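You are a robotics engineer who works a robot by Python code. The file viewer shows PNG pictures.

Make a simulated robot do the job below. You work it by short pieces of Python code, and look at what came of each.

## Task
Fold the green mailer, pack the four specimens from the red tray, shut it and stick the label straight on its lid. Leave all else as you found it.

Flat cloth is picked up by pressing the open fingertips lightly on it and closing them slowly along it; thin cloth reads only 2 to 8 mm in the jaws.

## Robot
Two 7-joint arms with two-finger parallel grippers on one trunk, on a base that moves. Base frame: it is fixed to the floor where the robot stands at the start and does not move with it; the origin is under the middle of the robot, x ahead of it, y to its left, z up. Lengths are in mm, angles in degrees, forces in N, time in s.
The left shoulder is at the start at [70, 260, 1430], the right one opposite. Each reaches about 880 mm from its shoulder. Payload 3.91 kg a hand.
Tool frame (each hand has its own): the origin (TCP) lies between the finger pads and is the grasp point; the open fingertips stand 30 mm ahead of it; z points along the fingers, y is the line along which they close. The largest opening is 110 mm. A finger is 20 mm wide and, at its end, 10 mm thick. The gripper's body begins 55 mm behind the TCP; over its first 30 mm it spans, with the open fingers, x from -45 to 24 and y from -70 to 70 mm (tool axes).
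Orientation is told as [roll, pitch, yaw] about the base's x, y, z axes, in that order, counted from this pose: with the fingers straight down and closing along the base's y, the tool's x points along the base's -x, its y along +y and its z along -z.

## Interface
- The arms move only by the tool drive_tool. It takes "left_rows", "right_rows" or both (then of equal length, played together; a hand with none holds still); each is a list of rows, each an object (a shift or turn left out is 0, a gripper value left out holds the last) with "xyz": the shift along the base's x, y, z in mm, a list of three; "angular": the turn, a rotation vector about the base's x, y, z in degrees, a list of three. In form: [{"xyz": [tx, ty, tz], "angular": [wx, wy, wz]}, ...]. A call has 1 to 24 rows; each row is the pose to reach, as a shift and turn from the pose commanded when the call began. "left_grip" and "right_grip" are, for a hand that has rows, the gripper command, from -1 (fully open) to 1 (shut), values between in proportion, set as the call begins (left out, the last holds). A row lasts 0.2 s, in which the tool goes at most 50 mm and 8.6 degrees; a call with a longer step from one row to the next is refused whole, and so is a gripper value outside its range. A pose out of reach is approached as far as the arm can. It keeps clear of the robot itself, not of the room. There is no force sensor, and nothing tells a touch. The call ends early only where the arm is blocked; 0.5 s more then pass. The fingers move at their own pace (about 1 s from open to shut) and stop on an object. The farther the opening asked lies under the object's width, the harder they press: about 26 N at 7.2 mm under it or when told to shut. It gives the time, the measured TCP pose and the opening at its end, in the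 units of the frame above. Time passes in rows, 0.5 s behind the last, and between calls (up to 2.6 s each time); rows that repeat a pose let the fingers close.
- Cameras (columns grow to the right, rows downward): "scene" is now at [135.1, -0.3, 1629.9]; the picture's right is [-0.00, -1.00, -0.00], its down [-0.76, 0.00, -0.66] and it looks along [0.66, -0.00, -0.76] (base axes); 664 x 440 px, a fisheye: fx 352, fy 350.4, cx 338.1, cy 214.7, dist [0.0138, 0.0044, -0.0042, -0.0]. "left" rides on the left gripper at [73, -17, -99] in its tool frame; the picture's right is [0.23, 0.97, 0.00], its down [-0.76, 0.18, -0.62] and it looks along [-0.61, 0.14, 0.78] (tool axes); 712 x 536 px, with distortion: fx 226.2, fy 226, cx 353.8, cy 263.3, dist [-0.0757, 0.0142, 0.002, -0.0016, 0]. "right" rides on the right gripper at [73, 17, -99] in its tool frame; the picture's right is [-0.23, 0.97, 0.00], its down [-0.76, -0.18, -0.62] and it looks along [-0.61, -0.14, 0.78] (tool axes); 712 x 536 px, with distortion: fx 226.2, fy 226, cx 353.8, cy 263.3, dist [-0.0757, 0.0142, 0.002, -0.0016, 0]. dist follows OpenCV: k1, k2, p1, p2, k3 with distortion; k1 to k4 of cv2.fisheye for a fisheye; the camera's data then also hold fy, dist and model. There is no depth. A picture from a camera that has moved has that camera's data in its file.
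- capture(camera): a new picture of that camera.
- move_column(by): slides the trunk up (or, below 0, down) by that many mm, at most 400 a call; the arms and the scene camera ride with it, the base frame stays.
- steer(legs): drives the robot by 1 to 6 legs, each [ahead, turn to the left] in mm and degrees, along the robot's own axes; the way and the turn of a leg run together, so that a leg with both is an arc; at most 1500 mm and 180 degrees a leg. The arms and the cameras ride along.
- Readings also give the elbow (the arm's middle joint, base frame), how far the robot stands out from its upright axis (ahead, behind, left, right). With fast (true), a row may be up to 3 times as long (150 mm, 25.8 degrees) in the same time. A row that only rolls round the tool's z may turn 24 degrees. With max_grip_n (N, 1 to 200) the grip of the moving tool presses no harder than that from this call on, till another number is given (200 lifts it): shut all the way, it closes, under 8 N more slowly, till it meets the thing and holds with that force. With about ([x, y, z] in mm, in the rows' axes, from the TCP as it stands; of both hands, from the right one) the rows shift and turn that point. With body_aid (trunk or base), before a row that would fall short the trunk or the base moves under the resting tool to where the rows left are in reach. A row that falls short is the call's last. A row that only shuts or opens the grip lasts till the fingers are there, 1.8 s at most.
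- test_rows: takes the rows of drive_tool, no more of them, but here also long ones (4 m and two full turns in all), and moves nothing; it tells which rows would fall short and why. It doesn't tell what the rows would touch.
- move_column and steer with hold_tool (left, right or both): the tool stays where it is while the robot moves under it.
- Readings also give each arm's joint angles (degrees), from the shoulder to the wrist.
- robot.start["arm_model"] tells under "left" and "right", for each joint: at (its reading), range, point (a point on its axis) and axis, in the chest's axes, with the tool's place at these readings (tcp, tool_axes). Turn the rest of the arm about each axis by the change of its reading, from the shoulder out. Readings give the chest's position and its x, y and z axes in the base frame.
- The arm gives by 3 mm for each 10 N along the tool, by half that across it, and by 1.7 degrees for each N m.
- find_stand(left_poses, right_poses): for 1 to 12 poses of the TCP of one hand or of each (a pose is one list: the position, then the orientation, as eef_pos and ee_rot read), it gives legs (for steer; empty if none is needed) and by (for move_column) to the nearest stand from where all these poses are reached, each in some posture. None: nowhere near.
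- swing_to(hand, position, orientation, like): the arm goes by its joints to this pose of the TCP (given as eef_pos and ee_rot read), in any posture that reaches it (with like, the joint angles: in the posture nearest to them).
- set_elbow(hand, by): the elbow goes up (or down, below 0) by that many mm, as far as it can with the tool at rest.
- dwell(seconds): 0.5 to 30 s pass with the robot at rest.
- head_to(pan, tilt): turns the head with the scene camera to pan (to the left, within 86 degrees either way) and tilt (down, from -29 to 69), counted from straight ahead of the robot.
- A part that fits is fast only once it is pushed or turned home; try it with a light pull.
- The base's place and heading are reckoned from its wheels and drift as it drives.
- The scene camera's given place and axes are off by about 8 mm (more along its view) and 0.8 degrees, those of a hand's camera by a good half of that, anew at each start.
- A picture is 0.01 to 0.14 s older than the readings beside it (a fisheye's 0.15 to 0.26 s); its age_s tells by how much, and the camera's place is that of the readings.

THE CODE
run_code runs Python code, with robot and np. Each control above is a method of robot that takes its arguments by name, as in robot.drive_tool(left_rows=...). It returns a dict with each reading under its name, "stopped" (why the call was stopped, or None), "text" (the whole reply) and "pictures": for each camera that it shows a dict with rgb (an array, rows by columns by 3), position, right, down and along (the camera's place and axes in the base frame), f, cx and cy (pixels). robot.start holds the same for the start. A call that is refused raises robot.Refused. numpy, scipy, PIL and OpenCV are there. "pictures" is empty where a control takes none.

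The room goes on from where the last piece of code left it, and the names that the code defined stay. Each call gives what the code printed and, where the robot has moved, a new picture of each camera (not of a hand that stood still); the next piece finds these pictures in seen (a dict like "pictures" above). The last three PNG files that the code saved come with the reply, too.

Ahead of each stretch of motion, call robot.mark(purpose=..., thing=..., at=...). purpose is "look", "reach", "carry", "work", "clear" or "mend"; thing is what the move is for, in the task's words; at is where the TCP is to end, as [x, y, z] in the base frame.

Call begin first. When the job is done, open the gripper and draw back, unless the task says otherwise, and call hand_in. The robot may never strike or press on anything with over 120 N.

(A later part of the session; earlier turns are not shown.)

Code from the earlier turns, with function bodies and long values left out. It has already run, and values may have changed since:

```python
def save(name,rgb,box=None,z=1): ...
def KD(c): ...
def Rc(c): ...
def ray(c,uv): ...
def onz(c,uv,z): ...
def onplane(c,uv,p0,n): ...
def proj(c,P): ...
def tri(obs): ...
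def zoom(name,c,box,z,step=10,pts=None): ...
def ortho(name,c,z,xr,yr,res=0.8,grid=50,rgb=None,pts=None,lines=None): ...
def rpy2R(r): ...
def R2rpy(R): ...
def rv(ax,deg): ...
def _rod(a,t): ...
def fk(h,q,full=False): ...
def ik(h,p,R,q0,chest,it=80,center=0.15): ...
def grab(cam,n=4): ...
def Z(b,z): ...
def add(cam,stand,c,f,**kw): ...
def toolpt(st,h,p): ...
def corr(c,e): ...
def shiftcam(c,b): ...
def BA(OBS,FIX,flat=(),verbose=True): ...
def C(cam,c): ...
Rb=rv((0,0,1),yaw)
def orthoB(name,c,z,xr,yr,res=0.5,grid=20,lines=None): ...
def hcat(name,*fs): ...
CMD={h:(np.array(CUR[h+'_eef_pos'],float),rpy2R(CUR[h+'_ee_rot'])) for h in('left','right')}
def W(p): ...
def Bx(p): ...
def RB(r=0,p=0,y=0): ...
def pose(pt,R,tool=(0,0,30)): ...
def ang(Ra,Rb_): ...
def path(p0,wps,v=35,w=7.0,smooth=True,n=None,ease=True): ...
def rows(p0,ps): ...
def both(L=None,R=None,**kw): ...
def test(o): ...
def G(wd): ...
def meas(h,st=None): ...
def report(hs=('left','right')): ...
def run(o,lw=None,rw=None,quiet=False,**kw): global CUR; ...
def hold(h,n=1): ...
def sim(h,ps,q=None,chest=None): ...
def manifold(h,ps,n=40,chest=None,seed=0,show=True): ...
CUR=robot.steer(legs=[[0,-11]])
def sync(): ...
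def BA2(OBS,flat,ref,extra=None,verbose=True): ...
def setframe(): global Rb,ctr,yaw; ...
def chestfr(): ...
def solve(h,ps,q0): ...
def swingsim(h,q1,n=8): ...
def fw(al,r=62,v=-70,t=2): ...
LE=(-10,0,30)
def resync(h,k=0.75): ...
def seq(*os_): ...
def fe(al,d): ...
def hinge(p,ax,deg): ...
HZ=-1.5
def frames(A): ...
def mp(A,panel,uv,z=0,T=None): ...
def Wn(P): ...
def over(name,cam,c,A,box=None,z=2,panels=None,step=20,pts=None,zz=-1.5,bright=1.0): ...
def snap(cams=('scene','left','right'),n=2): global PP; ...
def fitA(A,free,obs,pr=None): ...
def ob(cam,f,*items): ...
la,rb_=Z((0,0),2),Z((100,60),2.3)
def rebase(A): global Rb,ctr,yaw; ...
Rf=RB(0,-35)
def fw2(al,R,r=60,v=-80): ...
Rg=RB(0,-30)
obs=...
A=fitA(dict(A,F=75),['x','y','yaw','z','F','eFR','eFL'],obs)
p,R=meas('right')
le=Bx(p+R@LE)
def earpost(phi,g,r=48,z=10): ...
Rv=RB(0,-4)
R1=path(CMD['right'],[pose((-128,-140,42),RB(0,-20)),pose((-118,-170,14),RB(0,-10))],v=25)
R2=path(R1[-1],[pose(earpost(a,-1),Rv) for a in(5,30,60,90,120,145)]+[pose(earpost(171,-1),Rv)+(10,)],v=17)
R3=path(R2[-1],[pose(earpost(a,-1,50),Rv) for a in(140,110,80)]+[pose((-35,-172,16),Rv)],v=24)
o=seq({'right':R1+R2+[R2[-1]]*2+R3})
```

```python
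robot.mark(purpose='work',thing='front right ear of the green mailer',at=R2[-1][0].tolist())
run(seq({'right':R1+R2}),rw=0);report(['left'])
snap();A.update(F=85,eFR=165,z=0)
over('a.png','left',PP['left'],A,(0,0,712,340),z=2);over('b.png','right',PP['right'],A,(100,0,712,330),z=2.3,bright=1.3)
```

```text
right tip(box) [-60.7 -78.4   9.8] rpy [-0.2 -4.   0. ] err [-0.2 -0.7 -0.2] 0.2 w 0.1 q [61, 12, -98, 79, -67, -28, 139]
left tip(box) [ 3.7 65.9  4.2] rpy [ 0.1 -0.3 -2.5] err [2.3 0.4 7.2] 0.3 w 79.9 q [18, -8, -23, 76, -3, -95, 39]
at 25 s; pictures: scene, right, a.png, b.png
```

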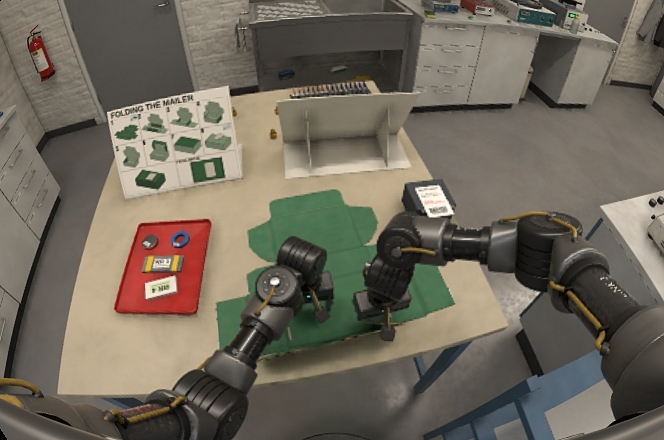

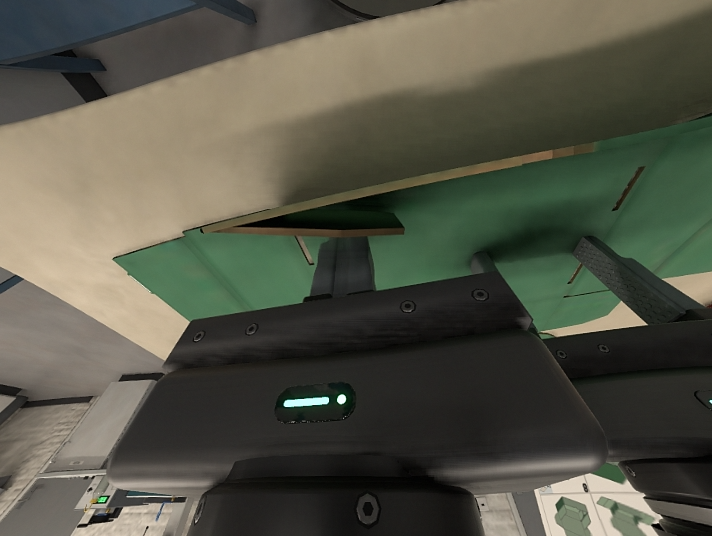

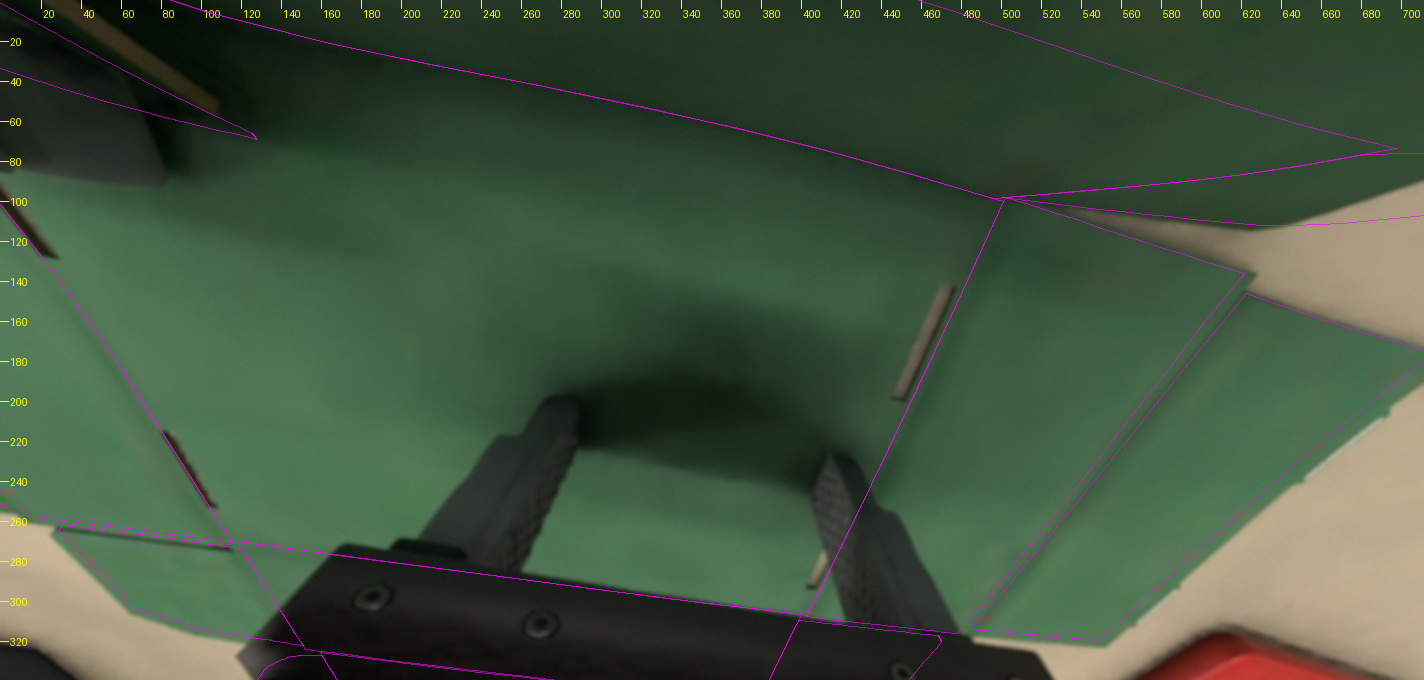

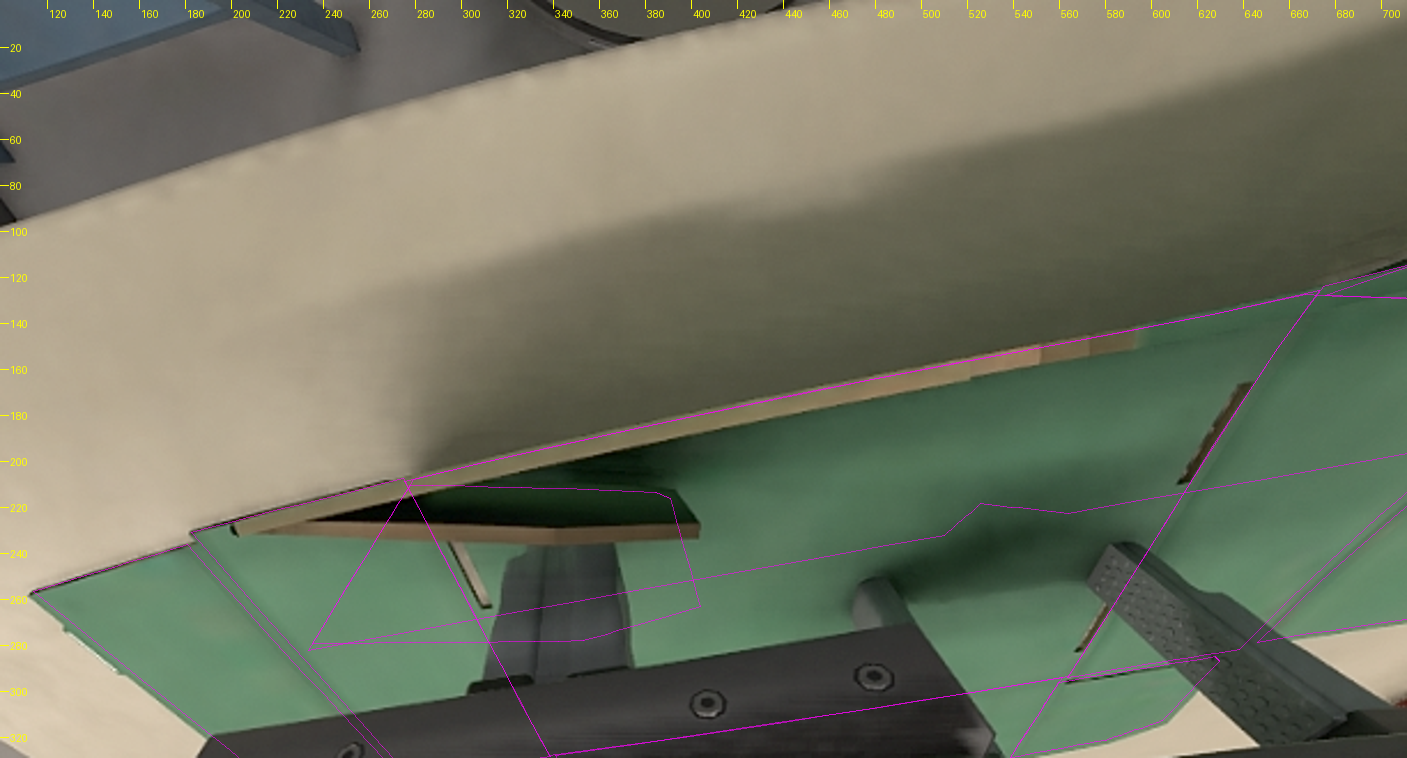

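```python
PADR=(0,-22.5,30)
for pt in(0,-3,-6):
    Re=RB(5,pt)
    R3=path(CMD['right'],[pose(earpost(a,-1,50),Rv) for a in(140,110,80)]+[pose((-35,-172,18),Rv),pose((50,-205,18),Re,PADR),pose((104,-208,8),Re,PADR),pose((104,-204,-3),Re,PADR)],v=26)
    test({'right':R3});sim('right',R3)
```

```text
12 rows: right hand would fall short: row 11, 12 (row 11: joint 3 at its end (1 is at the shoulder); short by 18.0 mm and 0.0 degrees; the last pose is in reach with the trunk moved by -150.0 mm; with body_aid the robot looks for a place from which the rows are in reach)
right end q [  64.   -9. -147.    6.   -9.   58.  162.] min margin 0 max err 138.5
12 rows: every row is in reach
right end q [  66.   -8. -147.   13.  -22.   47.  147.] min margin 0 max err 74.0
12 rows: every row is in reach
right end q [  66.   -6. -144.   17.  -35.   35.  131.] min margin 3 max err 0.0
at 25 s; pictures: scene
```

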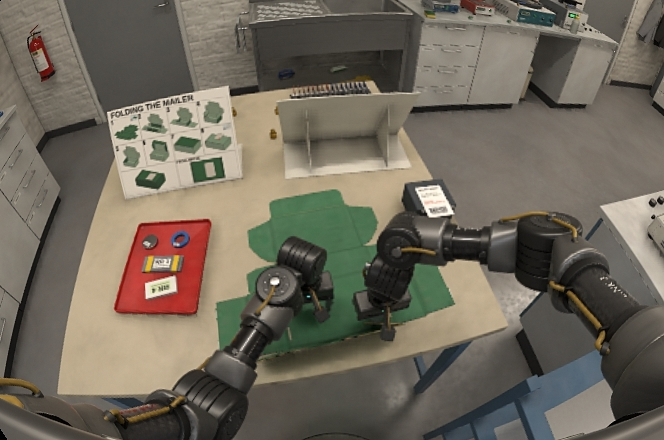

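```python
print(CUR['right_elbow'],CUR['chest position'])
for nm,h,ps in [('now','right',pose((-35,-172,18),Rv)),('ear0','right',pose((104,-204,-3),RB(5,0),PADR)),('ear up','right',pose((104,-130,55),RB(15,-10),PADR)),('ear end','right',pose((104,-80,10),RB(15,-10),PADR)),('wing','right',pose((0,-290,-3),RB(5,0),PADR)),('over','right',pose((20,-120,105),RB(0,-18))),('L ear','left',pose((104,204,-3),RB(-5,0),(0,22.5,30))),('L wing','left',pose((0,290,-3),RB(-5,0),(0,22.5,30))),('L pinch0','left',pose((138,123,50),RB(0,-10))),('L pinch1','left',pose((20,123,45),RB(0,-10)))]:
    print(nm);manifold(h,ps,n=25)
```

```text
[756.8, -435.7, 1242.6] [417.3, -64.3, 1430.0]
now
     [16, -3, -11, 84, 4, -96, -6] mg 19 elbow [ 201. -234. -355.]
     [16, -4, -5, 83, -20, -96, 11] mg 19 elbow [ 203. -231. -354.]
     [18, -5, 2, 80, -46, -96, 31] mg 18 elbow [ 218. -229. -348.]
     [20, -3, -24, 77, 57, -96, -47] mg 19 elbow [ 227. -228. -344.]
     [23, -5, 6, 73, -73, -95, 54] mg 11 elbow [ 245. -233. -336.]
     [46, 19, -58, 70, -81, -45, 110] mg 3 elbow [ 343. -355. -245.]
     [57, 21, -84, 74, -70, -29, 121] mg 14 elbow [ 377. -368. -195.]
ear0
ear up
     [36, -14, 8, 56, -11, -85, -4] mg 9 elbow [ 309. -172. -281.]
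     [36, -17, 7, 56, 14, -85, -27] mg 6 elbow [ 309. -152. -275.]
     [42, -5, -1, 44, -53, -73, 41] mg 18 elbow [ 345. -224. -259.]
     [51, 1, -26, 36, -65, -51, 65] mg 19 elbow [ 380. -255. -219.]
     [56, 4, -48, 35, -66, -32, 79] mg 18 elbow [ 397. -263. -192.]
     [64, 6, -78, 39, -61, -9, 98] mg 23 elbow [ 413. -270. -161.]
ear end
     [37, -13, 0, 44, -18, -73, 10] mg 10 elbow [ 315. -172. -276.]
     [43, -7, -13, 35, -42, -61, 39] mg 16 elbow [ 347. -205. -253.]
     [52, -4, -37, 24, -53, -41, 61] mg 19 elbow [ 381. -212. -212.]
     [61, -6, -82, 20, -55, -5, 91] mg 17 elbow [ 400. -193. -175.]
wing
     [28, -1, 8, 61, -12, -91, -9] mg 22 elbow [ 276. -257. -319.]
     [28, -3, 5, 61, 13, -91, -31] mg 20 elbow [ 277. -244. -318.]
     [32, -5, 3, 55, 43, -88, -57] mg 18 elbow [ 296. -227. -303.]
     [35, 6, 5, 49, -58, -82, 36] mg 26 elbow [ 309. -302. -291.]
     [38, -9, 12, 47, 62, -79, -80] mg 14 elbow [ 324. -206. -276.]
     [47, 16, -35, 39, -73, -48, 69] mg 11 elbow [ 356. -347. -234.]
     [53, 19, -58, 40, -72, -30, 81] mg 12 elbow [ 372. -355. -209.]
     [60, 20, -83, 44, -66, -12, 94] mg 18 elbow [ 388. -361. -181.]
over
     [18, -4, -19, 94, 4, -95, 1] mg 19 elbow [ 214. -222. -349.]
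     [18, -6, -12, 94, -19, -95, 17] mg 17 elbow [ 214. -213. -348.]
     [21, -2, -31, 92, 43, -96, -26] mg 19 elbow [ 232. -229. -342.]
     [21, -10, -1, 90, -55, -96, 42] mg 13 elbow [ 230. -196. -338.]
     [56, 18, -70, 85, -79, -45, 128] mg 5 elbow [ 381. -351. -197.]
L ear
     [24, -4, 3, 68, -10, -90, 24] mg 19 elbow [ 252.  235. -332.]
     [25, -7, -2, 65, 30, -90, -10] mg 16 elbow [ 259.  215. -326.]
     [27, -1, 6, 63, -40, -88, 50] mg 22 elbow [ 267.  254. -324.]
     [32, 4, -2, 54, -65, -79, 79] mg 19 elbow [ 298.  288. -302.]
     [31, -12, 3, 56, 61, -82, -43] mg 11 elbow [ 289.  184. -300.]
     [40, 12, -27, 49, -74, -59, 102] mg 10 elbow [ 331.  326. -267.]
     [39, -18, 23, 50, 73, -66, -65] mg 5 elbow [ 320.  153. -265.]
     [47, 17, -51, 50, -73, -40, 116] mg 11 elbow [ 355.  346. -236.]
     [55, 19, -73, 53, -68, -24, 127] mg 16 elbow [ 375.  356. -205.]
L wing
     [5, -2, 3, 95, 14, -99, -2] mg 16 elbow [ 132.  246. -374.]
     [6, 1, -5, 94, 37, -100, -17] mg 15 elbow [ 141.  262. -373.]
     [5, -6, 14, 95, -15, -99, 16] mg 16 elbow [ 135.  227. -372.]
     [13, -12, 35, 89, -68, -103, 50] mg 11 elbow [ 178.  202. -359.]
     [39, 36, -62, 87, -75, -35, 139] mg 9 elbow [ 282.  463. -241.]
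L pinch0
     [29, -2, -15, 69, -10, -89, 39] mg 21 elbow [ 279.  236. -316.]
     [29, -6, -19, 67, 29, -88, 5] mg 17 elbow [ 280.  213. -312.]
     [32, 0, -12, 65, -40, -87, 66] mg 23 elbow [ 298.  251. -303.]
     [33, -13, -14, 59, 61, -81, -28] mg 10 elbow [ 298.  171. -290.]
     [40, 4, -22, 56, -66, -77, 96] mg 18 elbow [ 336.  276. -270.]
     [53, 11, -55, 52, -73, -50, 124] mg 11 elbow [ 381.  304. -213.]
     [62, 12, -80, 55, -69, -31, 138] mg 15 elbow [ 405.  310. -171.]
L pinch1
     [13, 0, -23, 93, -6, -98, 43] mg 17 elbow [ 185.  248. -362.]
     [13, -3, -16, 92, -29, -98, 58] mg 17 elbow [ 186.  235. -360.]
     [16, 3, -35, 92, 27, -98, 22] mg 17 elbow [ 197.  260. -358.]
     [17, -8, -3, 87, -66, -100, 84] mg 15 elbow [ 206.  209. -351.]
     [24, 3, -51, 85, 75, -102, -11] mg 9 elbow [ 240.  259. -339.]
at 25 s; pictures: none, as the robot has not moved
```

```python
ch2=np.array(CUR['chest position'])-[0,0,70]
for nm,h,ps in [('now','right',CMD['right']),('ear0','right',pose((100,-204,-3),RB(5,0),PADR)),('over','right',pose((20,-120,105),RB(0,-22))),('R hold','right',pose((0,-55,0),RB())),('L now','left',CMD['left']),('L front ear','left',pose((-118,170,14),RB(0,-10))),('L front ear2','left',pose((-60,78,10),RB(0,-4))),('L pinch1','left',pose((20,123,45),RB(0,-10))),('L over','left',pose((20,120,105),RB(0,-22)))]:
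    print(nm);manifold(h,ps,n=20,chest=ch2)
```

```text
now
     [13, -6, -22, 97, -4, -108, 12] mg 7 elbow [ 183. -208. -359.]
     [16, -1, -33, 97, 20, -108, -1] mg 7 elbow [ 198. -234. -356.]
     [22, 3, -46, 95, 48, -111, -16] mg 4 elbow [ 229. -256. -345.]
     [66, 14, -94, 90, -78, -26, 149] mg 6 elbow [ 413. -318. -152.]
ear0
     [44, -8, -2, 45, 2, -90, -10] mg 15 elbow [ 352. -203. -248.]
     [45, -6, 0, 42, -23, -88, 12] mg 17 elbow [ 360. -221. -242.]
     [49, -13, 1, 35, 40, -84, -44] mg 10 elbow [ 368. -174. -218.]
     [63, -2, -25, 9, -56, -57, 49] mg 7 elbow [ 420. -236. -145.]
     [73, -8, -134, 15, -55, 37, 116] mg 13 elbow [ 418. -187. -131.]
over
     [20, -5, -17, 105, -2, -103, 5] mg 12 elbow [ 224. -216. -344.]
     [24, 2, -33, 104, 34, -104, -13] mg 11 elbow [ 248. -256. -335.]
     [70, 21, -83, 98, -80, -37, 146] mg 4 elbow [ 413. -368. -121.]
R hold
     [24, -10, -25, 78, 8, -104, 5] mg 11 elbow [ 247. -181. -326.]
     [24, -12, -16, 77, -19, -104, 23] mg 11 elbow [ 245. -171. -325.]
     [30, -9, -41, 71, 56, -106, -29] mg 9 elbow [ 275. -183. -310.]
     [68, 3, -93, 64, -76, -18, 135] mg 8 elbow [ 420. -249. -146.]
L now
     [19, -9, -20, 86, -7, -107, 41] mg 8 elbow [ 215.  188. -343.]
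     [19, -13, -10, 84, -31, -108, 55] mg 7 elbow [ 216.  170. -339.]
     [23, -4, -38, 84, 37, -108, 13] mg 7 elbow [ 239.  212. -337.]
     [67, 8, -95, 75, -76, -20, 168] mg 4 elbow [ 418.  280. -149.]
L front ear
     [-3, 7, -30, 123, -8, -109, 52] mg 6 elbow [  75.  291. -378.]
     [-8, -14, -2, 122, -52, -111, 61] mg 4 elbow [  48.  167. -367.]
     [19, 24, -72, 122, 49, -111, 40] mg 4 elbow [ 197.  386. -335.]
     [72, 13, -116, 120, -79, -38, -145] mg 5 elbow [ 422.  320. -129.]
L front ear2
     [10, -5, -29, 102, -4, -110, 49] mg 5 elbow [ 165.  215. -365.]
     [16, 2, -46, 101, 27, -111, 33] mg 4 elbow [ 197.  251. -358.]
     [70, 8, -103, 95, -77, -25, -169] mg 3 elbow [ 423.  285. -137.]
L pinch1
     [16, -2, -21, 102, -7, -110, 42] mg 5 elbow [ 199.  235. -356.]
     [15, -11, -5, 101, -37, -112, 56] mg 3 elbow [ 193.  186. -351.]
     [22, 7, -42, 101, 35, -111, 22] mg 4 elbow [ 235.  287. -341.]
L over
at 25 s; pictures: none, as the robot has not moved
```

```python
robot.mark(purpose='reach',thing='back right ear of the green mailer',at=pose((100,-208,6),RB(5,-4),PADR)[0].tolist())
CUR=robot.set_elbow(hand='right',by=-125);print(CUR['stopped'],CUR['right_elbow']);report()
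for pt in(-2,-4):
    Re=RB(5,pt)
    R3=path(CMD['right'],[pose(earpost(a,-1,50),Rv) for a in(140,110)]+[pose((-38,-165,14),Rv),pose((0,-198,20),Rv),pose((60,-210,18),Re,PADR),pose((100,-208,8),Re,PADR),pose((100,-204,-3),Re,PADR)],v=26)
    test({'right':R3});sim('right',R3)
```

```text
None [709.0, -426.8, 1174.2]
left tip(box) [ 3.7 65.9  4.2] rpy [ 0.1 -0.3 -2.5] err [2.3 0.4 7.2] 0.3 w 79.9 q [18, -8, -23, 76, -3, -95, 39]
right tip(box) [-60.8 -78.5  10.1] rpy [ 0.  -3.8  0.1] err [-0.1 -0.9  0.1] 0.2 w 0.1 q [46, 11, -68, 74, -82, -47, 125]
12 rows: every row is in reach
right end q [  66.   -8. -147.   13.  -22.   48.  148.] min margin 0 max err 78.9
12 rows: every row is in reach
right end q [  66.   -8. -147.   15.  -31.   41.  137.] min margin 0 max err 23.1
at 26 s; pictures: scene
```

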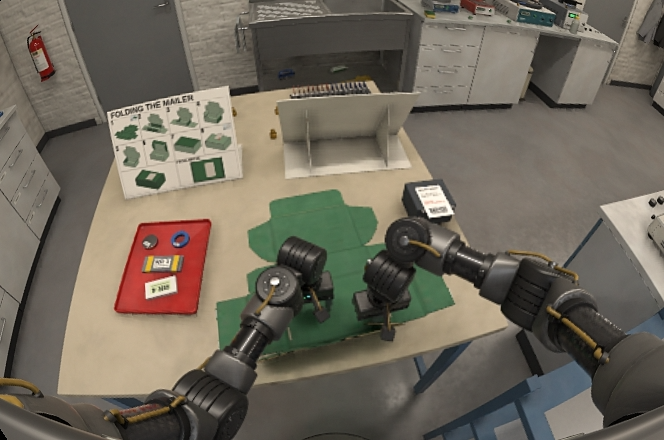

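```python
Re=RB(5,-5)
R3=path(CMD['right'],[pose(earpost(a,-1,50),Rv) for a in(140,110)]+[pose((-38,-168,14),Rv),pose((0,-200,20),RB(0,-7)),pose((60,-210,18),RB(4,-8),PADR),pose((100,-209,7),Re,PADR)+(16,)],v=24)
test({'right':R3})
robot.mark(purpose='reach',thing='back right ear of the green mailer',at=R3[-1][0].tolist())
run({'right':R3},rw=45)
snap();A.update(F=72,eFR=82)
over('a.png','scene',PP['scene'],A,(200,170,480,400),z=5,bright=1.2);over('b.png','right',PP['right'],A,(100,0,712,330),z=2.3,bright=1.2)
```

```text
13 rows: every row is in reach
right tip(box) [  99.4 -188.2   10.2] rpy [ 4.7 -5.1 -0.2] err [-0.5 -1.4  1.3] 0.4 w 44.5 q [57, -1, -28, 10, -44, -49, 41]
at 30 s; pictures: scene, right, a.png, b.png
```

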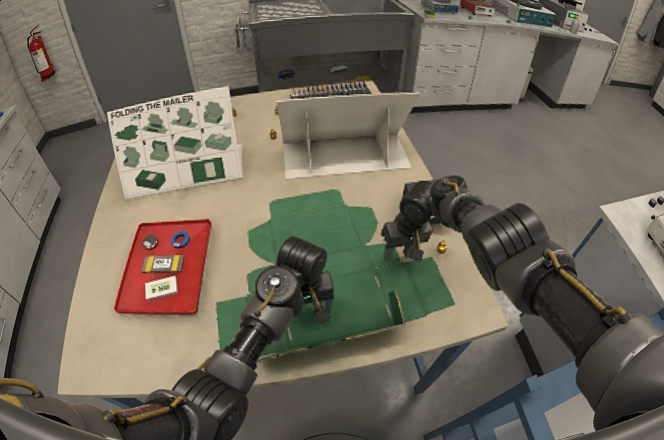

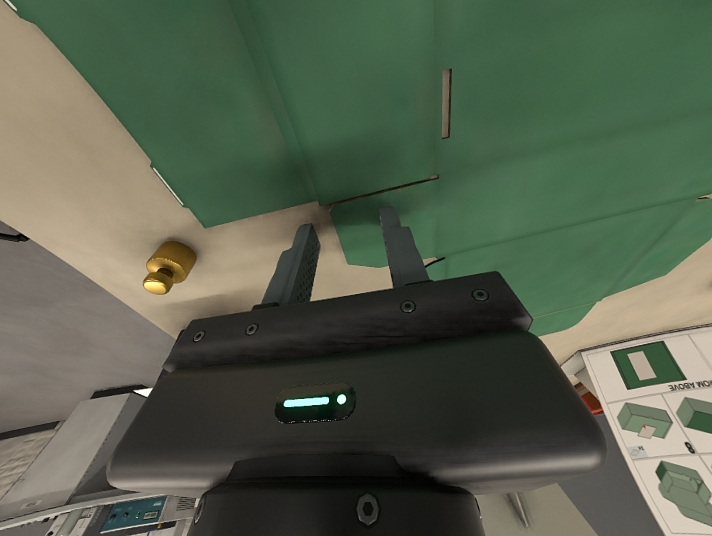

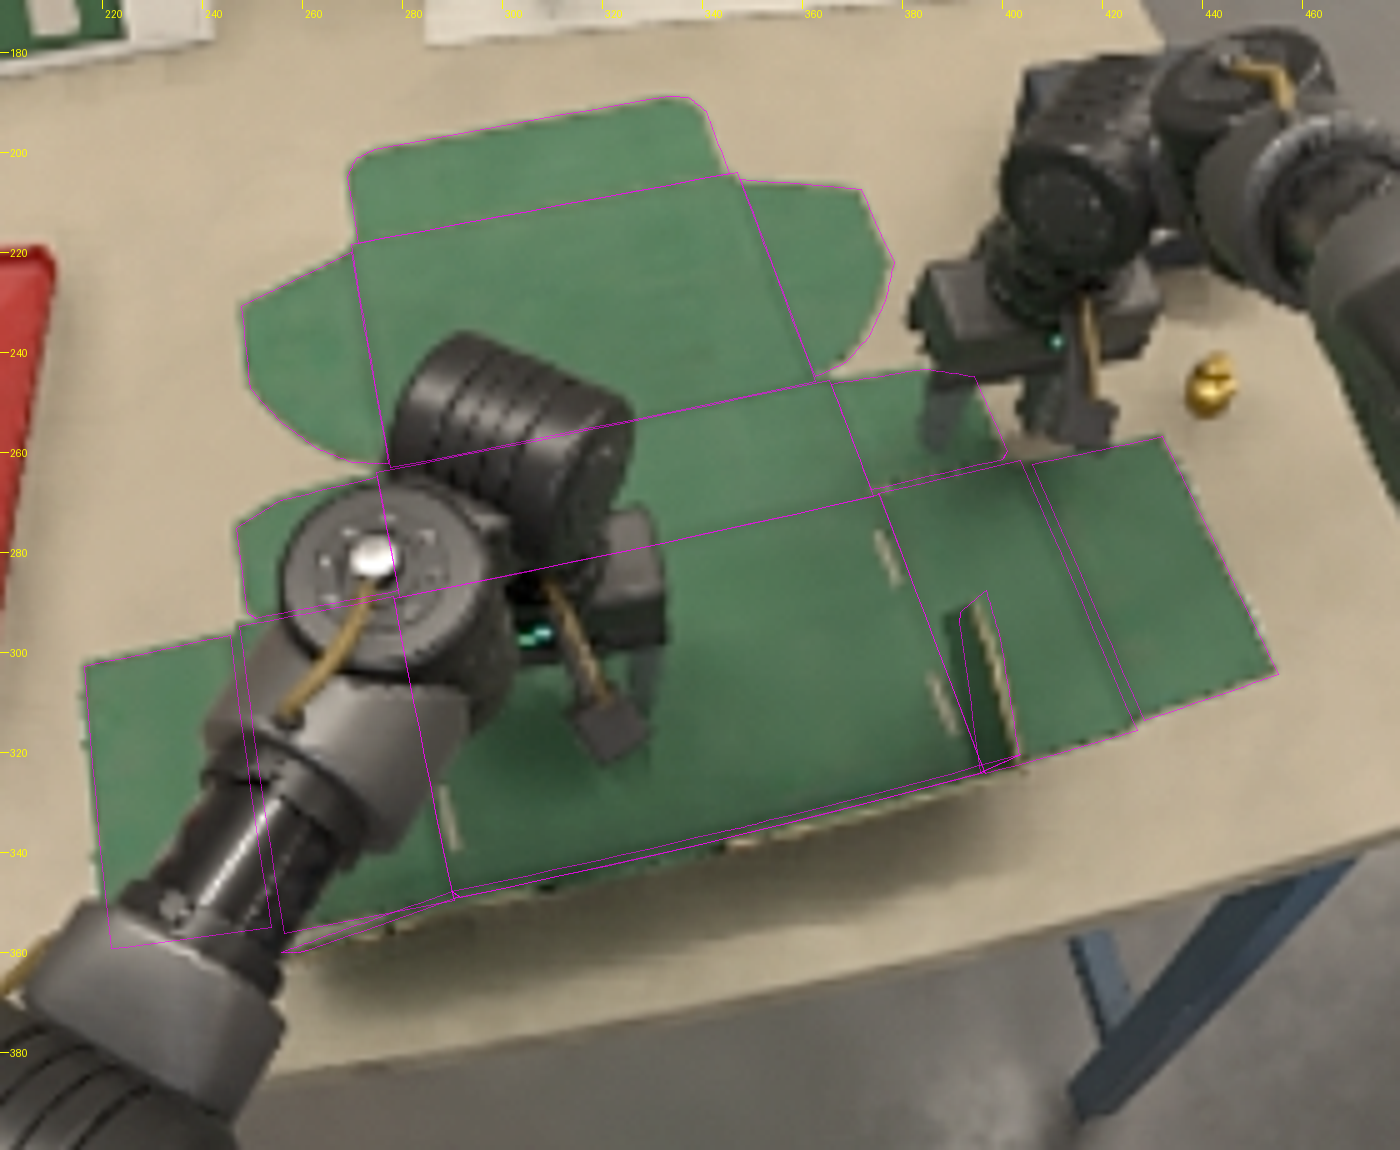

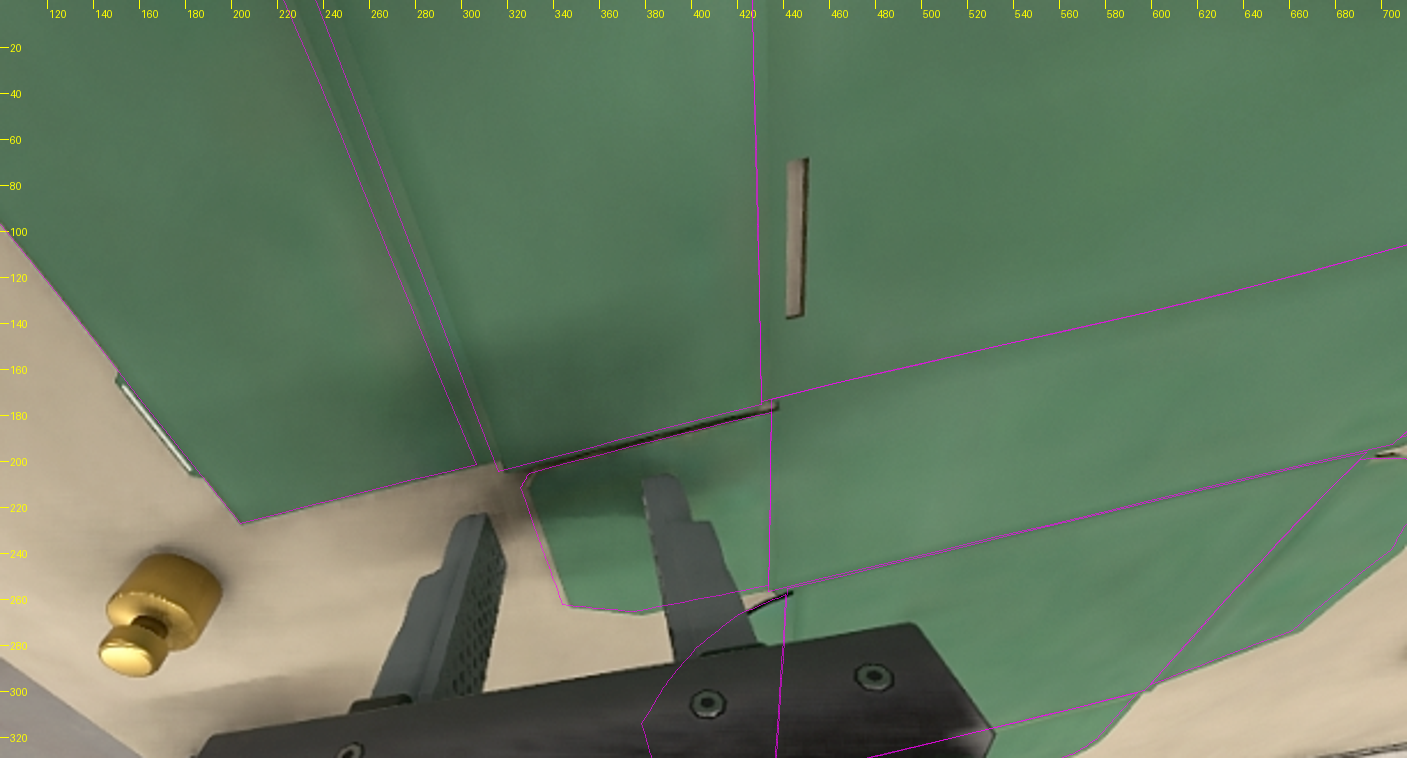

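```python
resync('right',0.6)
R=path(CMD['right'],[pose((100,-204,-1.5),Re,PADR)],v=5,ease=False);test({'right':R})
run({'right':R});print(CUR['chest position'])
p,R_=meas('right');print('pad',Bx(p+R_@PADR),'low corner',Bx(p+R_@[10,-32.5,30]))
snap(('right','left'));over('b.png','right',PP['right'],A,(260,160,440,310),z=7,bright=1.3,step=10,zz=0,pts=[Bx(p+R_@[a,b,30]) for a in(10,-10) for b in(-22.3,-32.3,22.3,32.3)])
over('a.png','left',PP['left'],A,(0,180,200,330),z=6,bright=1.2,zz=0,pts=[Bx(p+R_@[a,b,30]) for a in(10,-10) for b in(-22.3,-32.3,22.3,32.3)])
```

```text
3 rows: every row is in reach
right tip(box) [ 100.  -184.2    4.7] rpy [ 4.2 -5.2 -0.3] err [ 0.1 -2.2  4.3] 0.9 w 45.3 q [55, -2, -24, 13, -40, -53, 37]
[416.2, -63.2, 1430.0]
pad [ 100.1 -206.6    3.1] low corner [  90.1 -216.5    1.4]
at 31 s; pictures: scene, right, b.png, a.png
```

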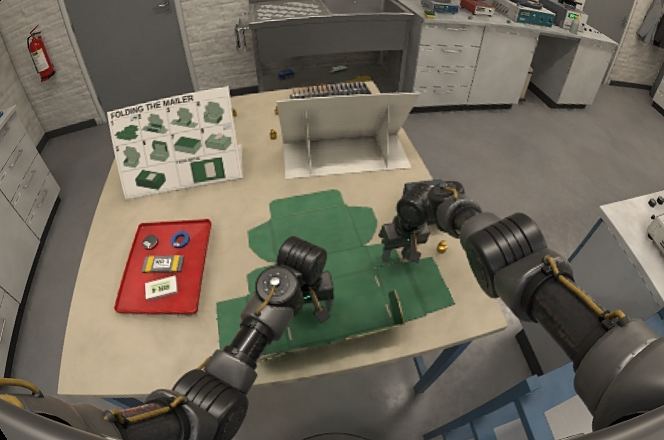

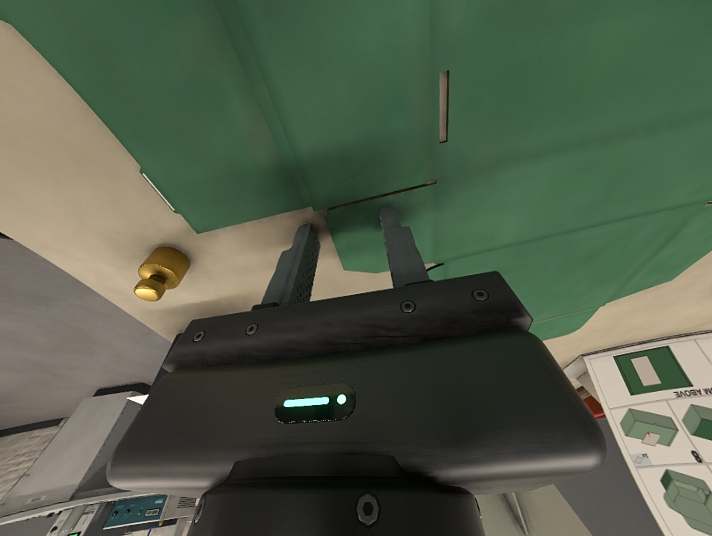

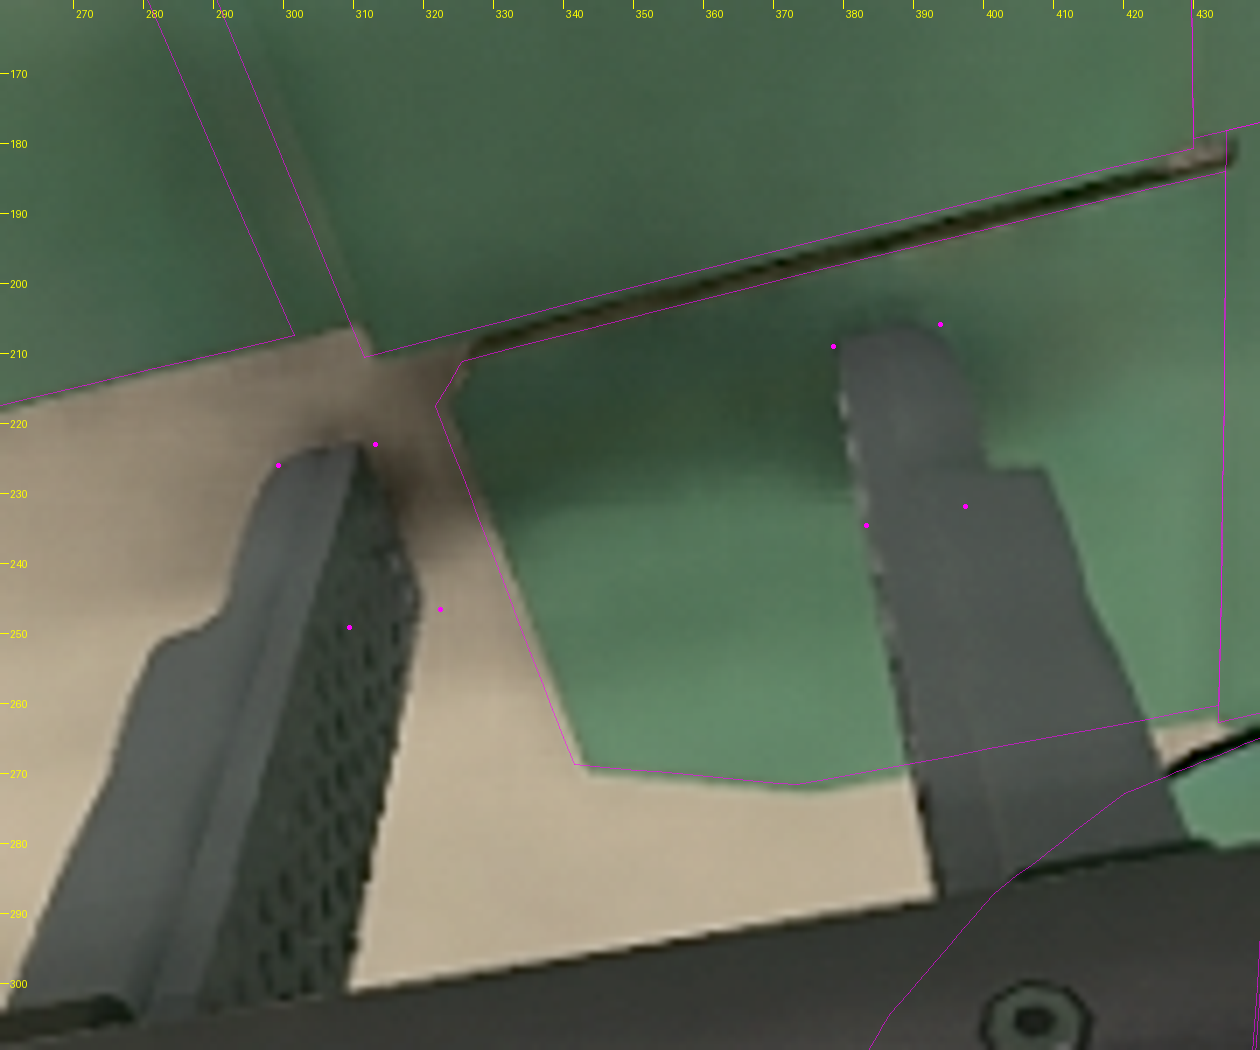

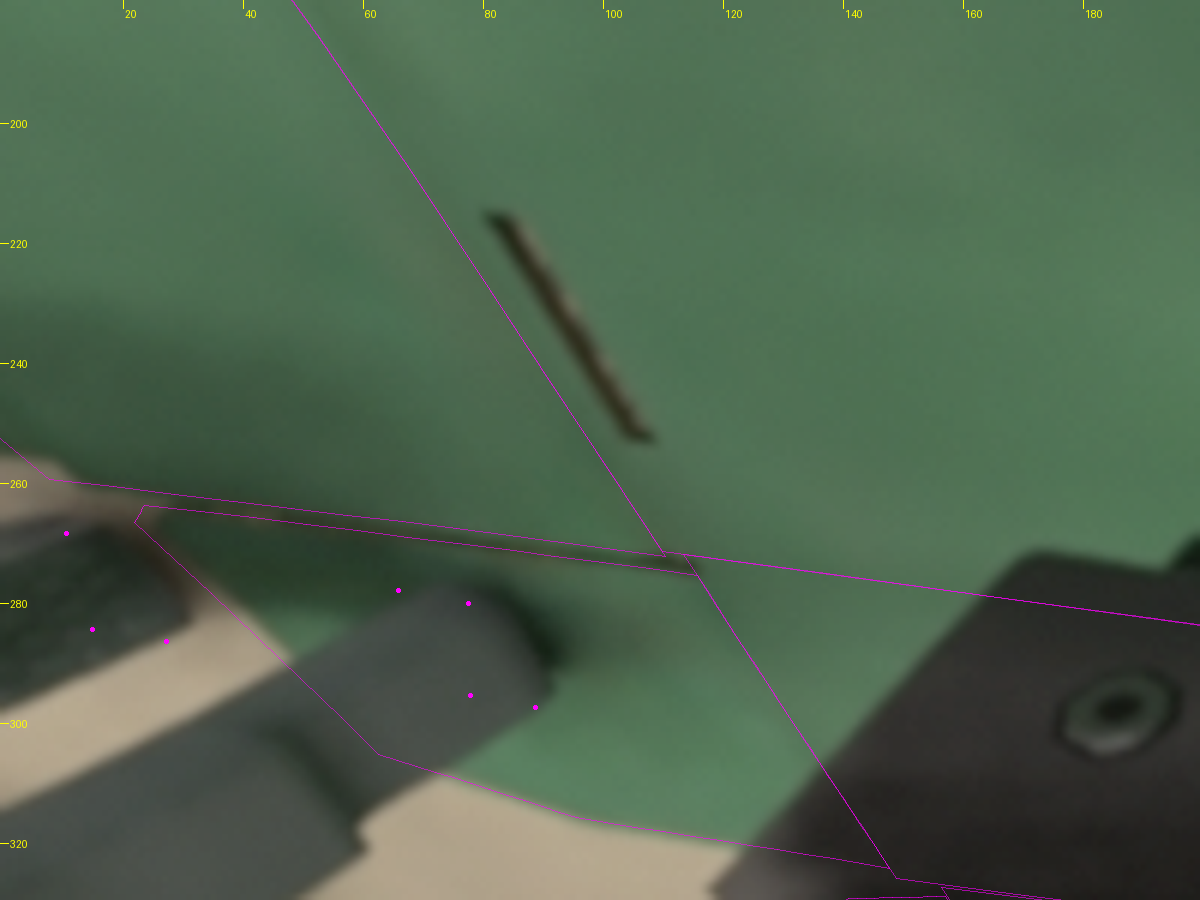

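```python
TZ=34
def pose(pt,R,tool=(0,0,TZ)): return (W(pt)-R@np.array(tool,float),R)
def report(hs=('left','right')):
    for h in hs:
        p,R=meas(h);print(h,'tip(box)',Bx(p+R@[0,0,TZ]),'rpy',R2rpy(Rb.T@R),'err',Rb.T@(p-CMD[h][0]),round(ang(R,CMD[h][1]),1),'w',CUR[h+'_width'],'q',np.round(CUR[h+'_joint angles']).astype(int).tolist())
def earlift(g,u,v_edge,pit,z0=-2.4,pitend=-10):
    "g=-1 right, +1 left. rows: slide to the edge, lift, crease over"
    PAD=(0,g*22.5,TZ);f=lambda vv,z,roll,pt=pit:pose((u,g*vv,z),RB(-g*roll,pt),PAD)
    def E(ph):
        a=np.radians(ph);return np.array([123+(v_edge-123)*np.cos(a)+1.5*np.sin(a),-1.5+76.5*np.sin(a)-1.5*np.cos(a)])
    def Fc(ph,r,dz=0):
        a=np.radians(ph);return np.array([123+r*np.cos(a)+1.5*np.sin(a),-1.5+r*np.sin(a)-1.5*np.cos(a)+dz])
    slide=[f(v_edge+2,z0,5),f(v_edge-2.2,z0,5)]
    lift=[f(*(E(4)+[-2.2,.8]),5)+(3,),f(*(E(10)+[-2.3,.5]),6)+(6,),f(*(E(25)+[-2.5,-1]),10)+(10,),f(*(E(45)+[-3.5,-6]),15)+(13,),f(*(E(65)+[-5.5,-14]),20)+(15,),
          f(*Fc(90,55),20,pitend),f(*Fc(120,52),20,pitend),f(*Fc(148,50),18,pitend)+(13,),f(*Fc(170,50,2.5),14,pitend)+(9,)]
    back=[f(*Fc(145,50),18,pitend),f(*Fc(115,53),20,pitend),f(*Fc(85,60),20,pitend)]
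    return slide,lift,back
sl,li,ba=earlift(-1,101,198.8,-5)
R1=path(CMD['right'],sl,v=3.5,ease=False);R2=path(R1[-1],li,v=17,ease=False)
o=seq({'right':R1+[R1[-1]]+R2});test(o);print(len(R1),len(R2))
robot.mark(purpose='work',thing='back right ear of the green mailer',at=R2[-1][0].tolist())
run(o);report(['left'])
snap();A.update(F=67,eFR=86,eBR=168)
over('a.png','left',PP['left'],A,(0,0,712,340),z=2);over('b.png','right',PP['right'],A,(100,0,712,330),z=2.3,bright=1.2)
```

```text
20 rows: every row is in reach
3 16
right tip(box) [100.2 -52.3  17.6] rpy [ 13.7 -10.1   0.1] err [0.1 0.1 1.1] 0.3 w 44.9 q [45, -6, -22, 35, -48, -57, 51]
left tip(box) [ 3.6 65.9  0.2] rpy [ 0.  -0.2 -2.5] err [2.3 0.4 7.2] 0.2 w 79.9 q [18, -8, -23, 76, -3, -95, 39]
at 35 s; pictures: scene, right, a.png, b.png
```

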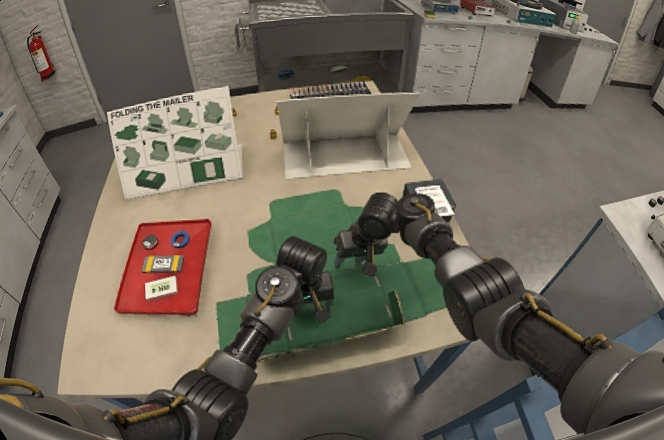

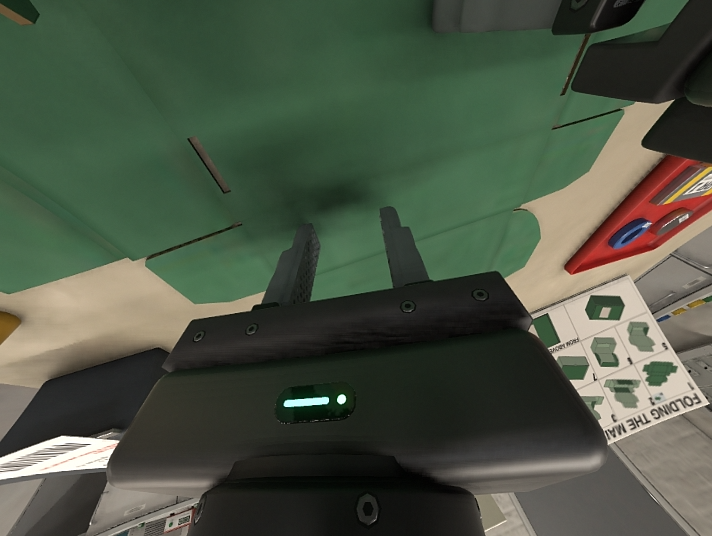

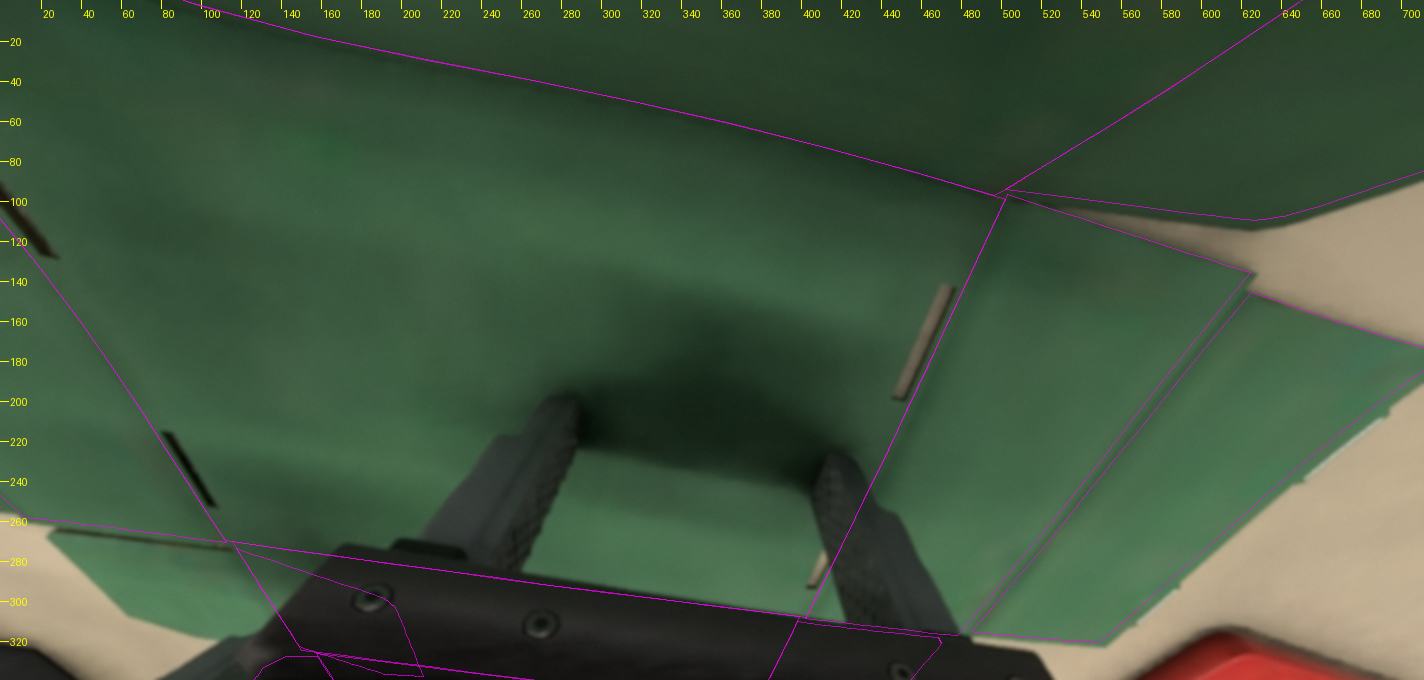

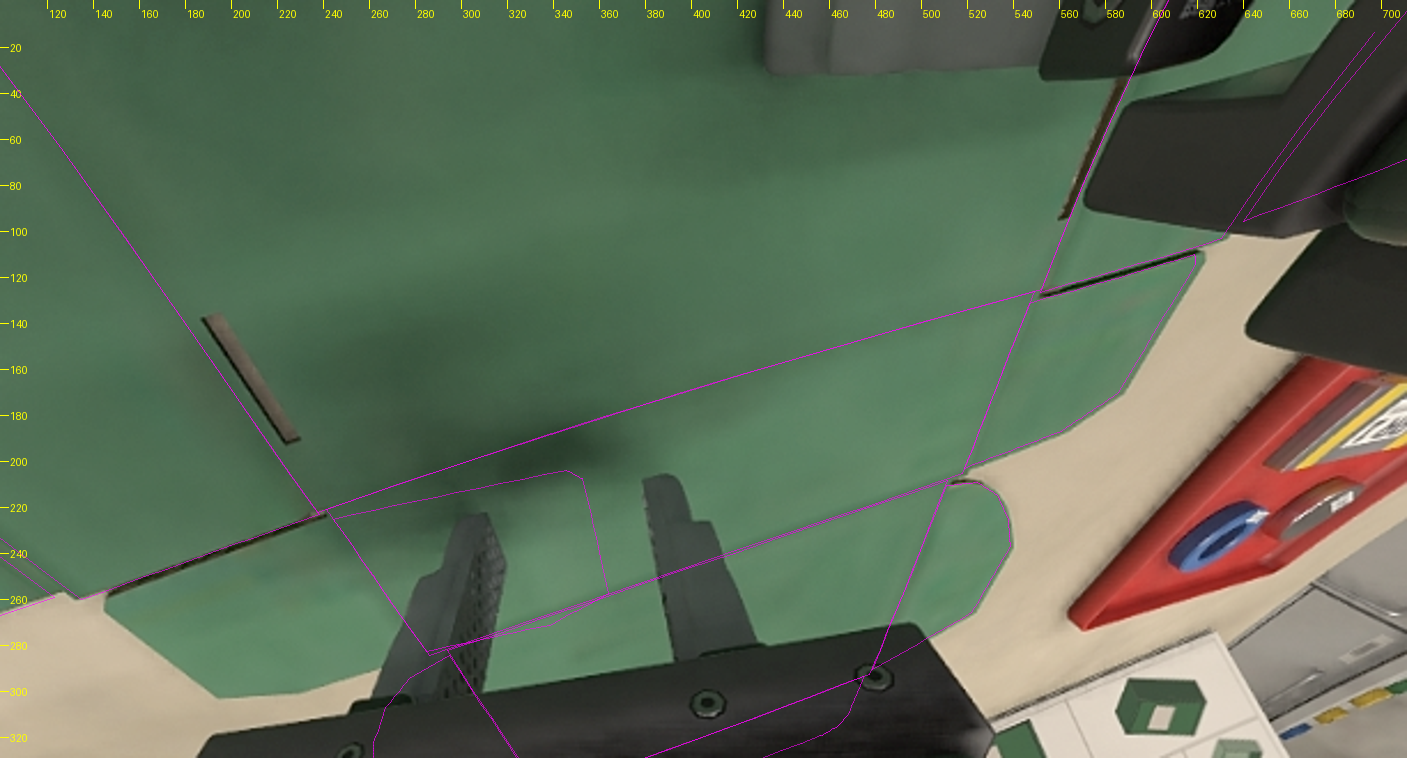

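```python
PADR=(0,-22.5,TZ);Re=RB(5,-5)
R=path(CMD['right'],[pose((101,-170,22),RB(8,-7),PADR),pose((101,-203,10),Re,PADR)+(18,),pose((101,-204,-2.4),Re,PADR)+(7,)],v=35)
R+=path(R[-1],[pose((101,-204,-2.4),Re,PADR),pose((101,-195,-2.4),Re,PADR)],v=4,ease=False)
test({'right':R})
robot.mark(purpose='mend',thing='back right ear of the green mailer',at=R[-1][0].tolist())
run({'right':R})
p,R_=meas('right');print('pad',Bx(p+R_@PADR),'low corner',Bx(p+R_@[10,-32.5,TZ]))
A['eBR']=0
snap(('right','left'));over('b.png','right',PP['right'],A,(260,160,440,310),z=7,bright=1.3,step=10,zz=0,pts=[Bx(p+R_@[a,b,TZ]) for a in(10,-10) for b in(-22.3,-32.3,22.3,32.3)])
over('a.png','left',PP['left'],A,(0,220,150,330),z=8,bright=1.4,zz=0,pts=[Bx(p+R_@[a,b,TZ]) for a in(10,-10) for b in(-22.3,-32.3,22.3,32.3)])
```

```text
11 rows: every row is in reach
right tip(box) [ 101.4 -176.2    1.4] rpy [ 4.3 -5.1  0.2] err [ 0.5 -3.2  1.9] 0.7 w 45.9 q [51, -2, -19, 20, -37, -60, 33]
pad [ 101.7 -198.6   -0.2] low corner [  91.8 -208.6   -1.9]
at 38 s; pictures: scene, right, b.png, a.png
```

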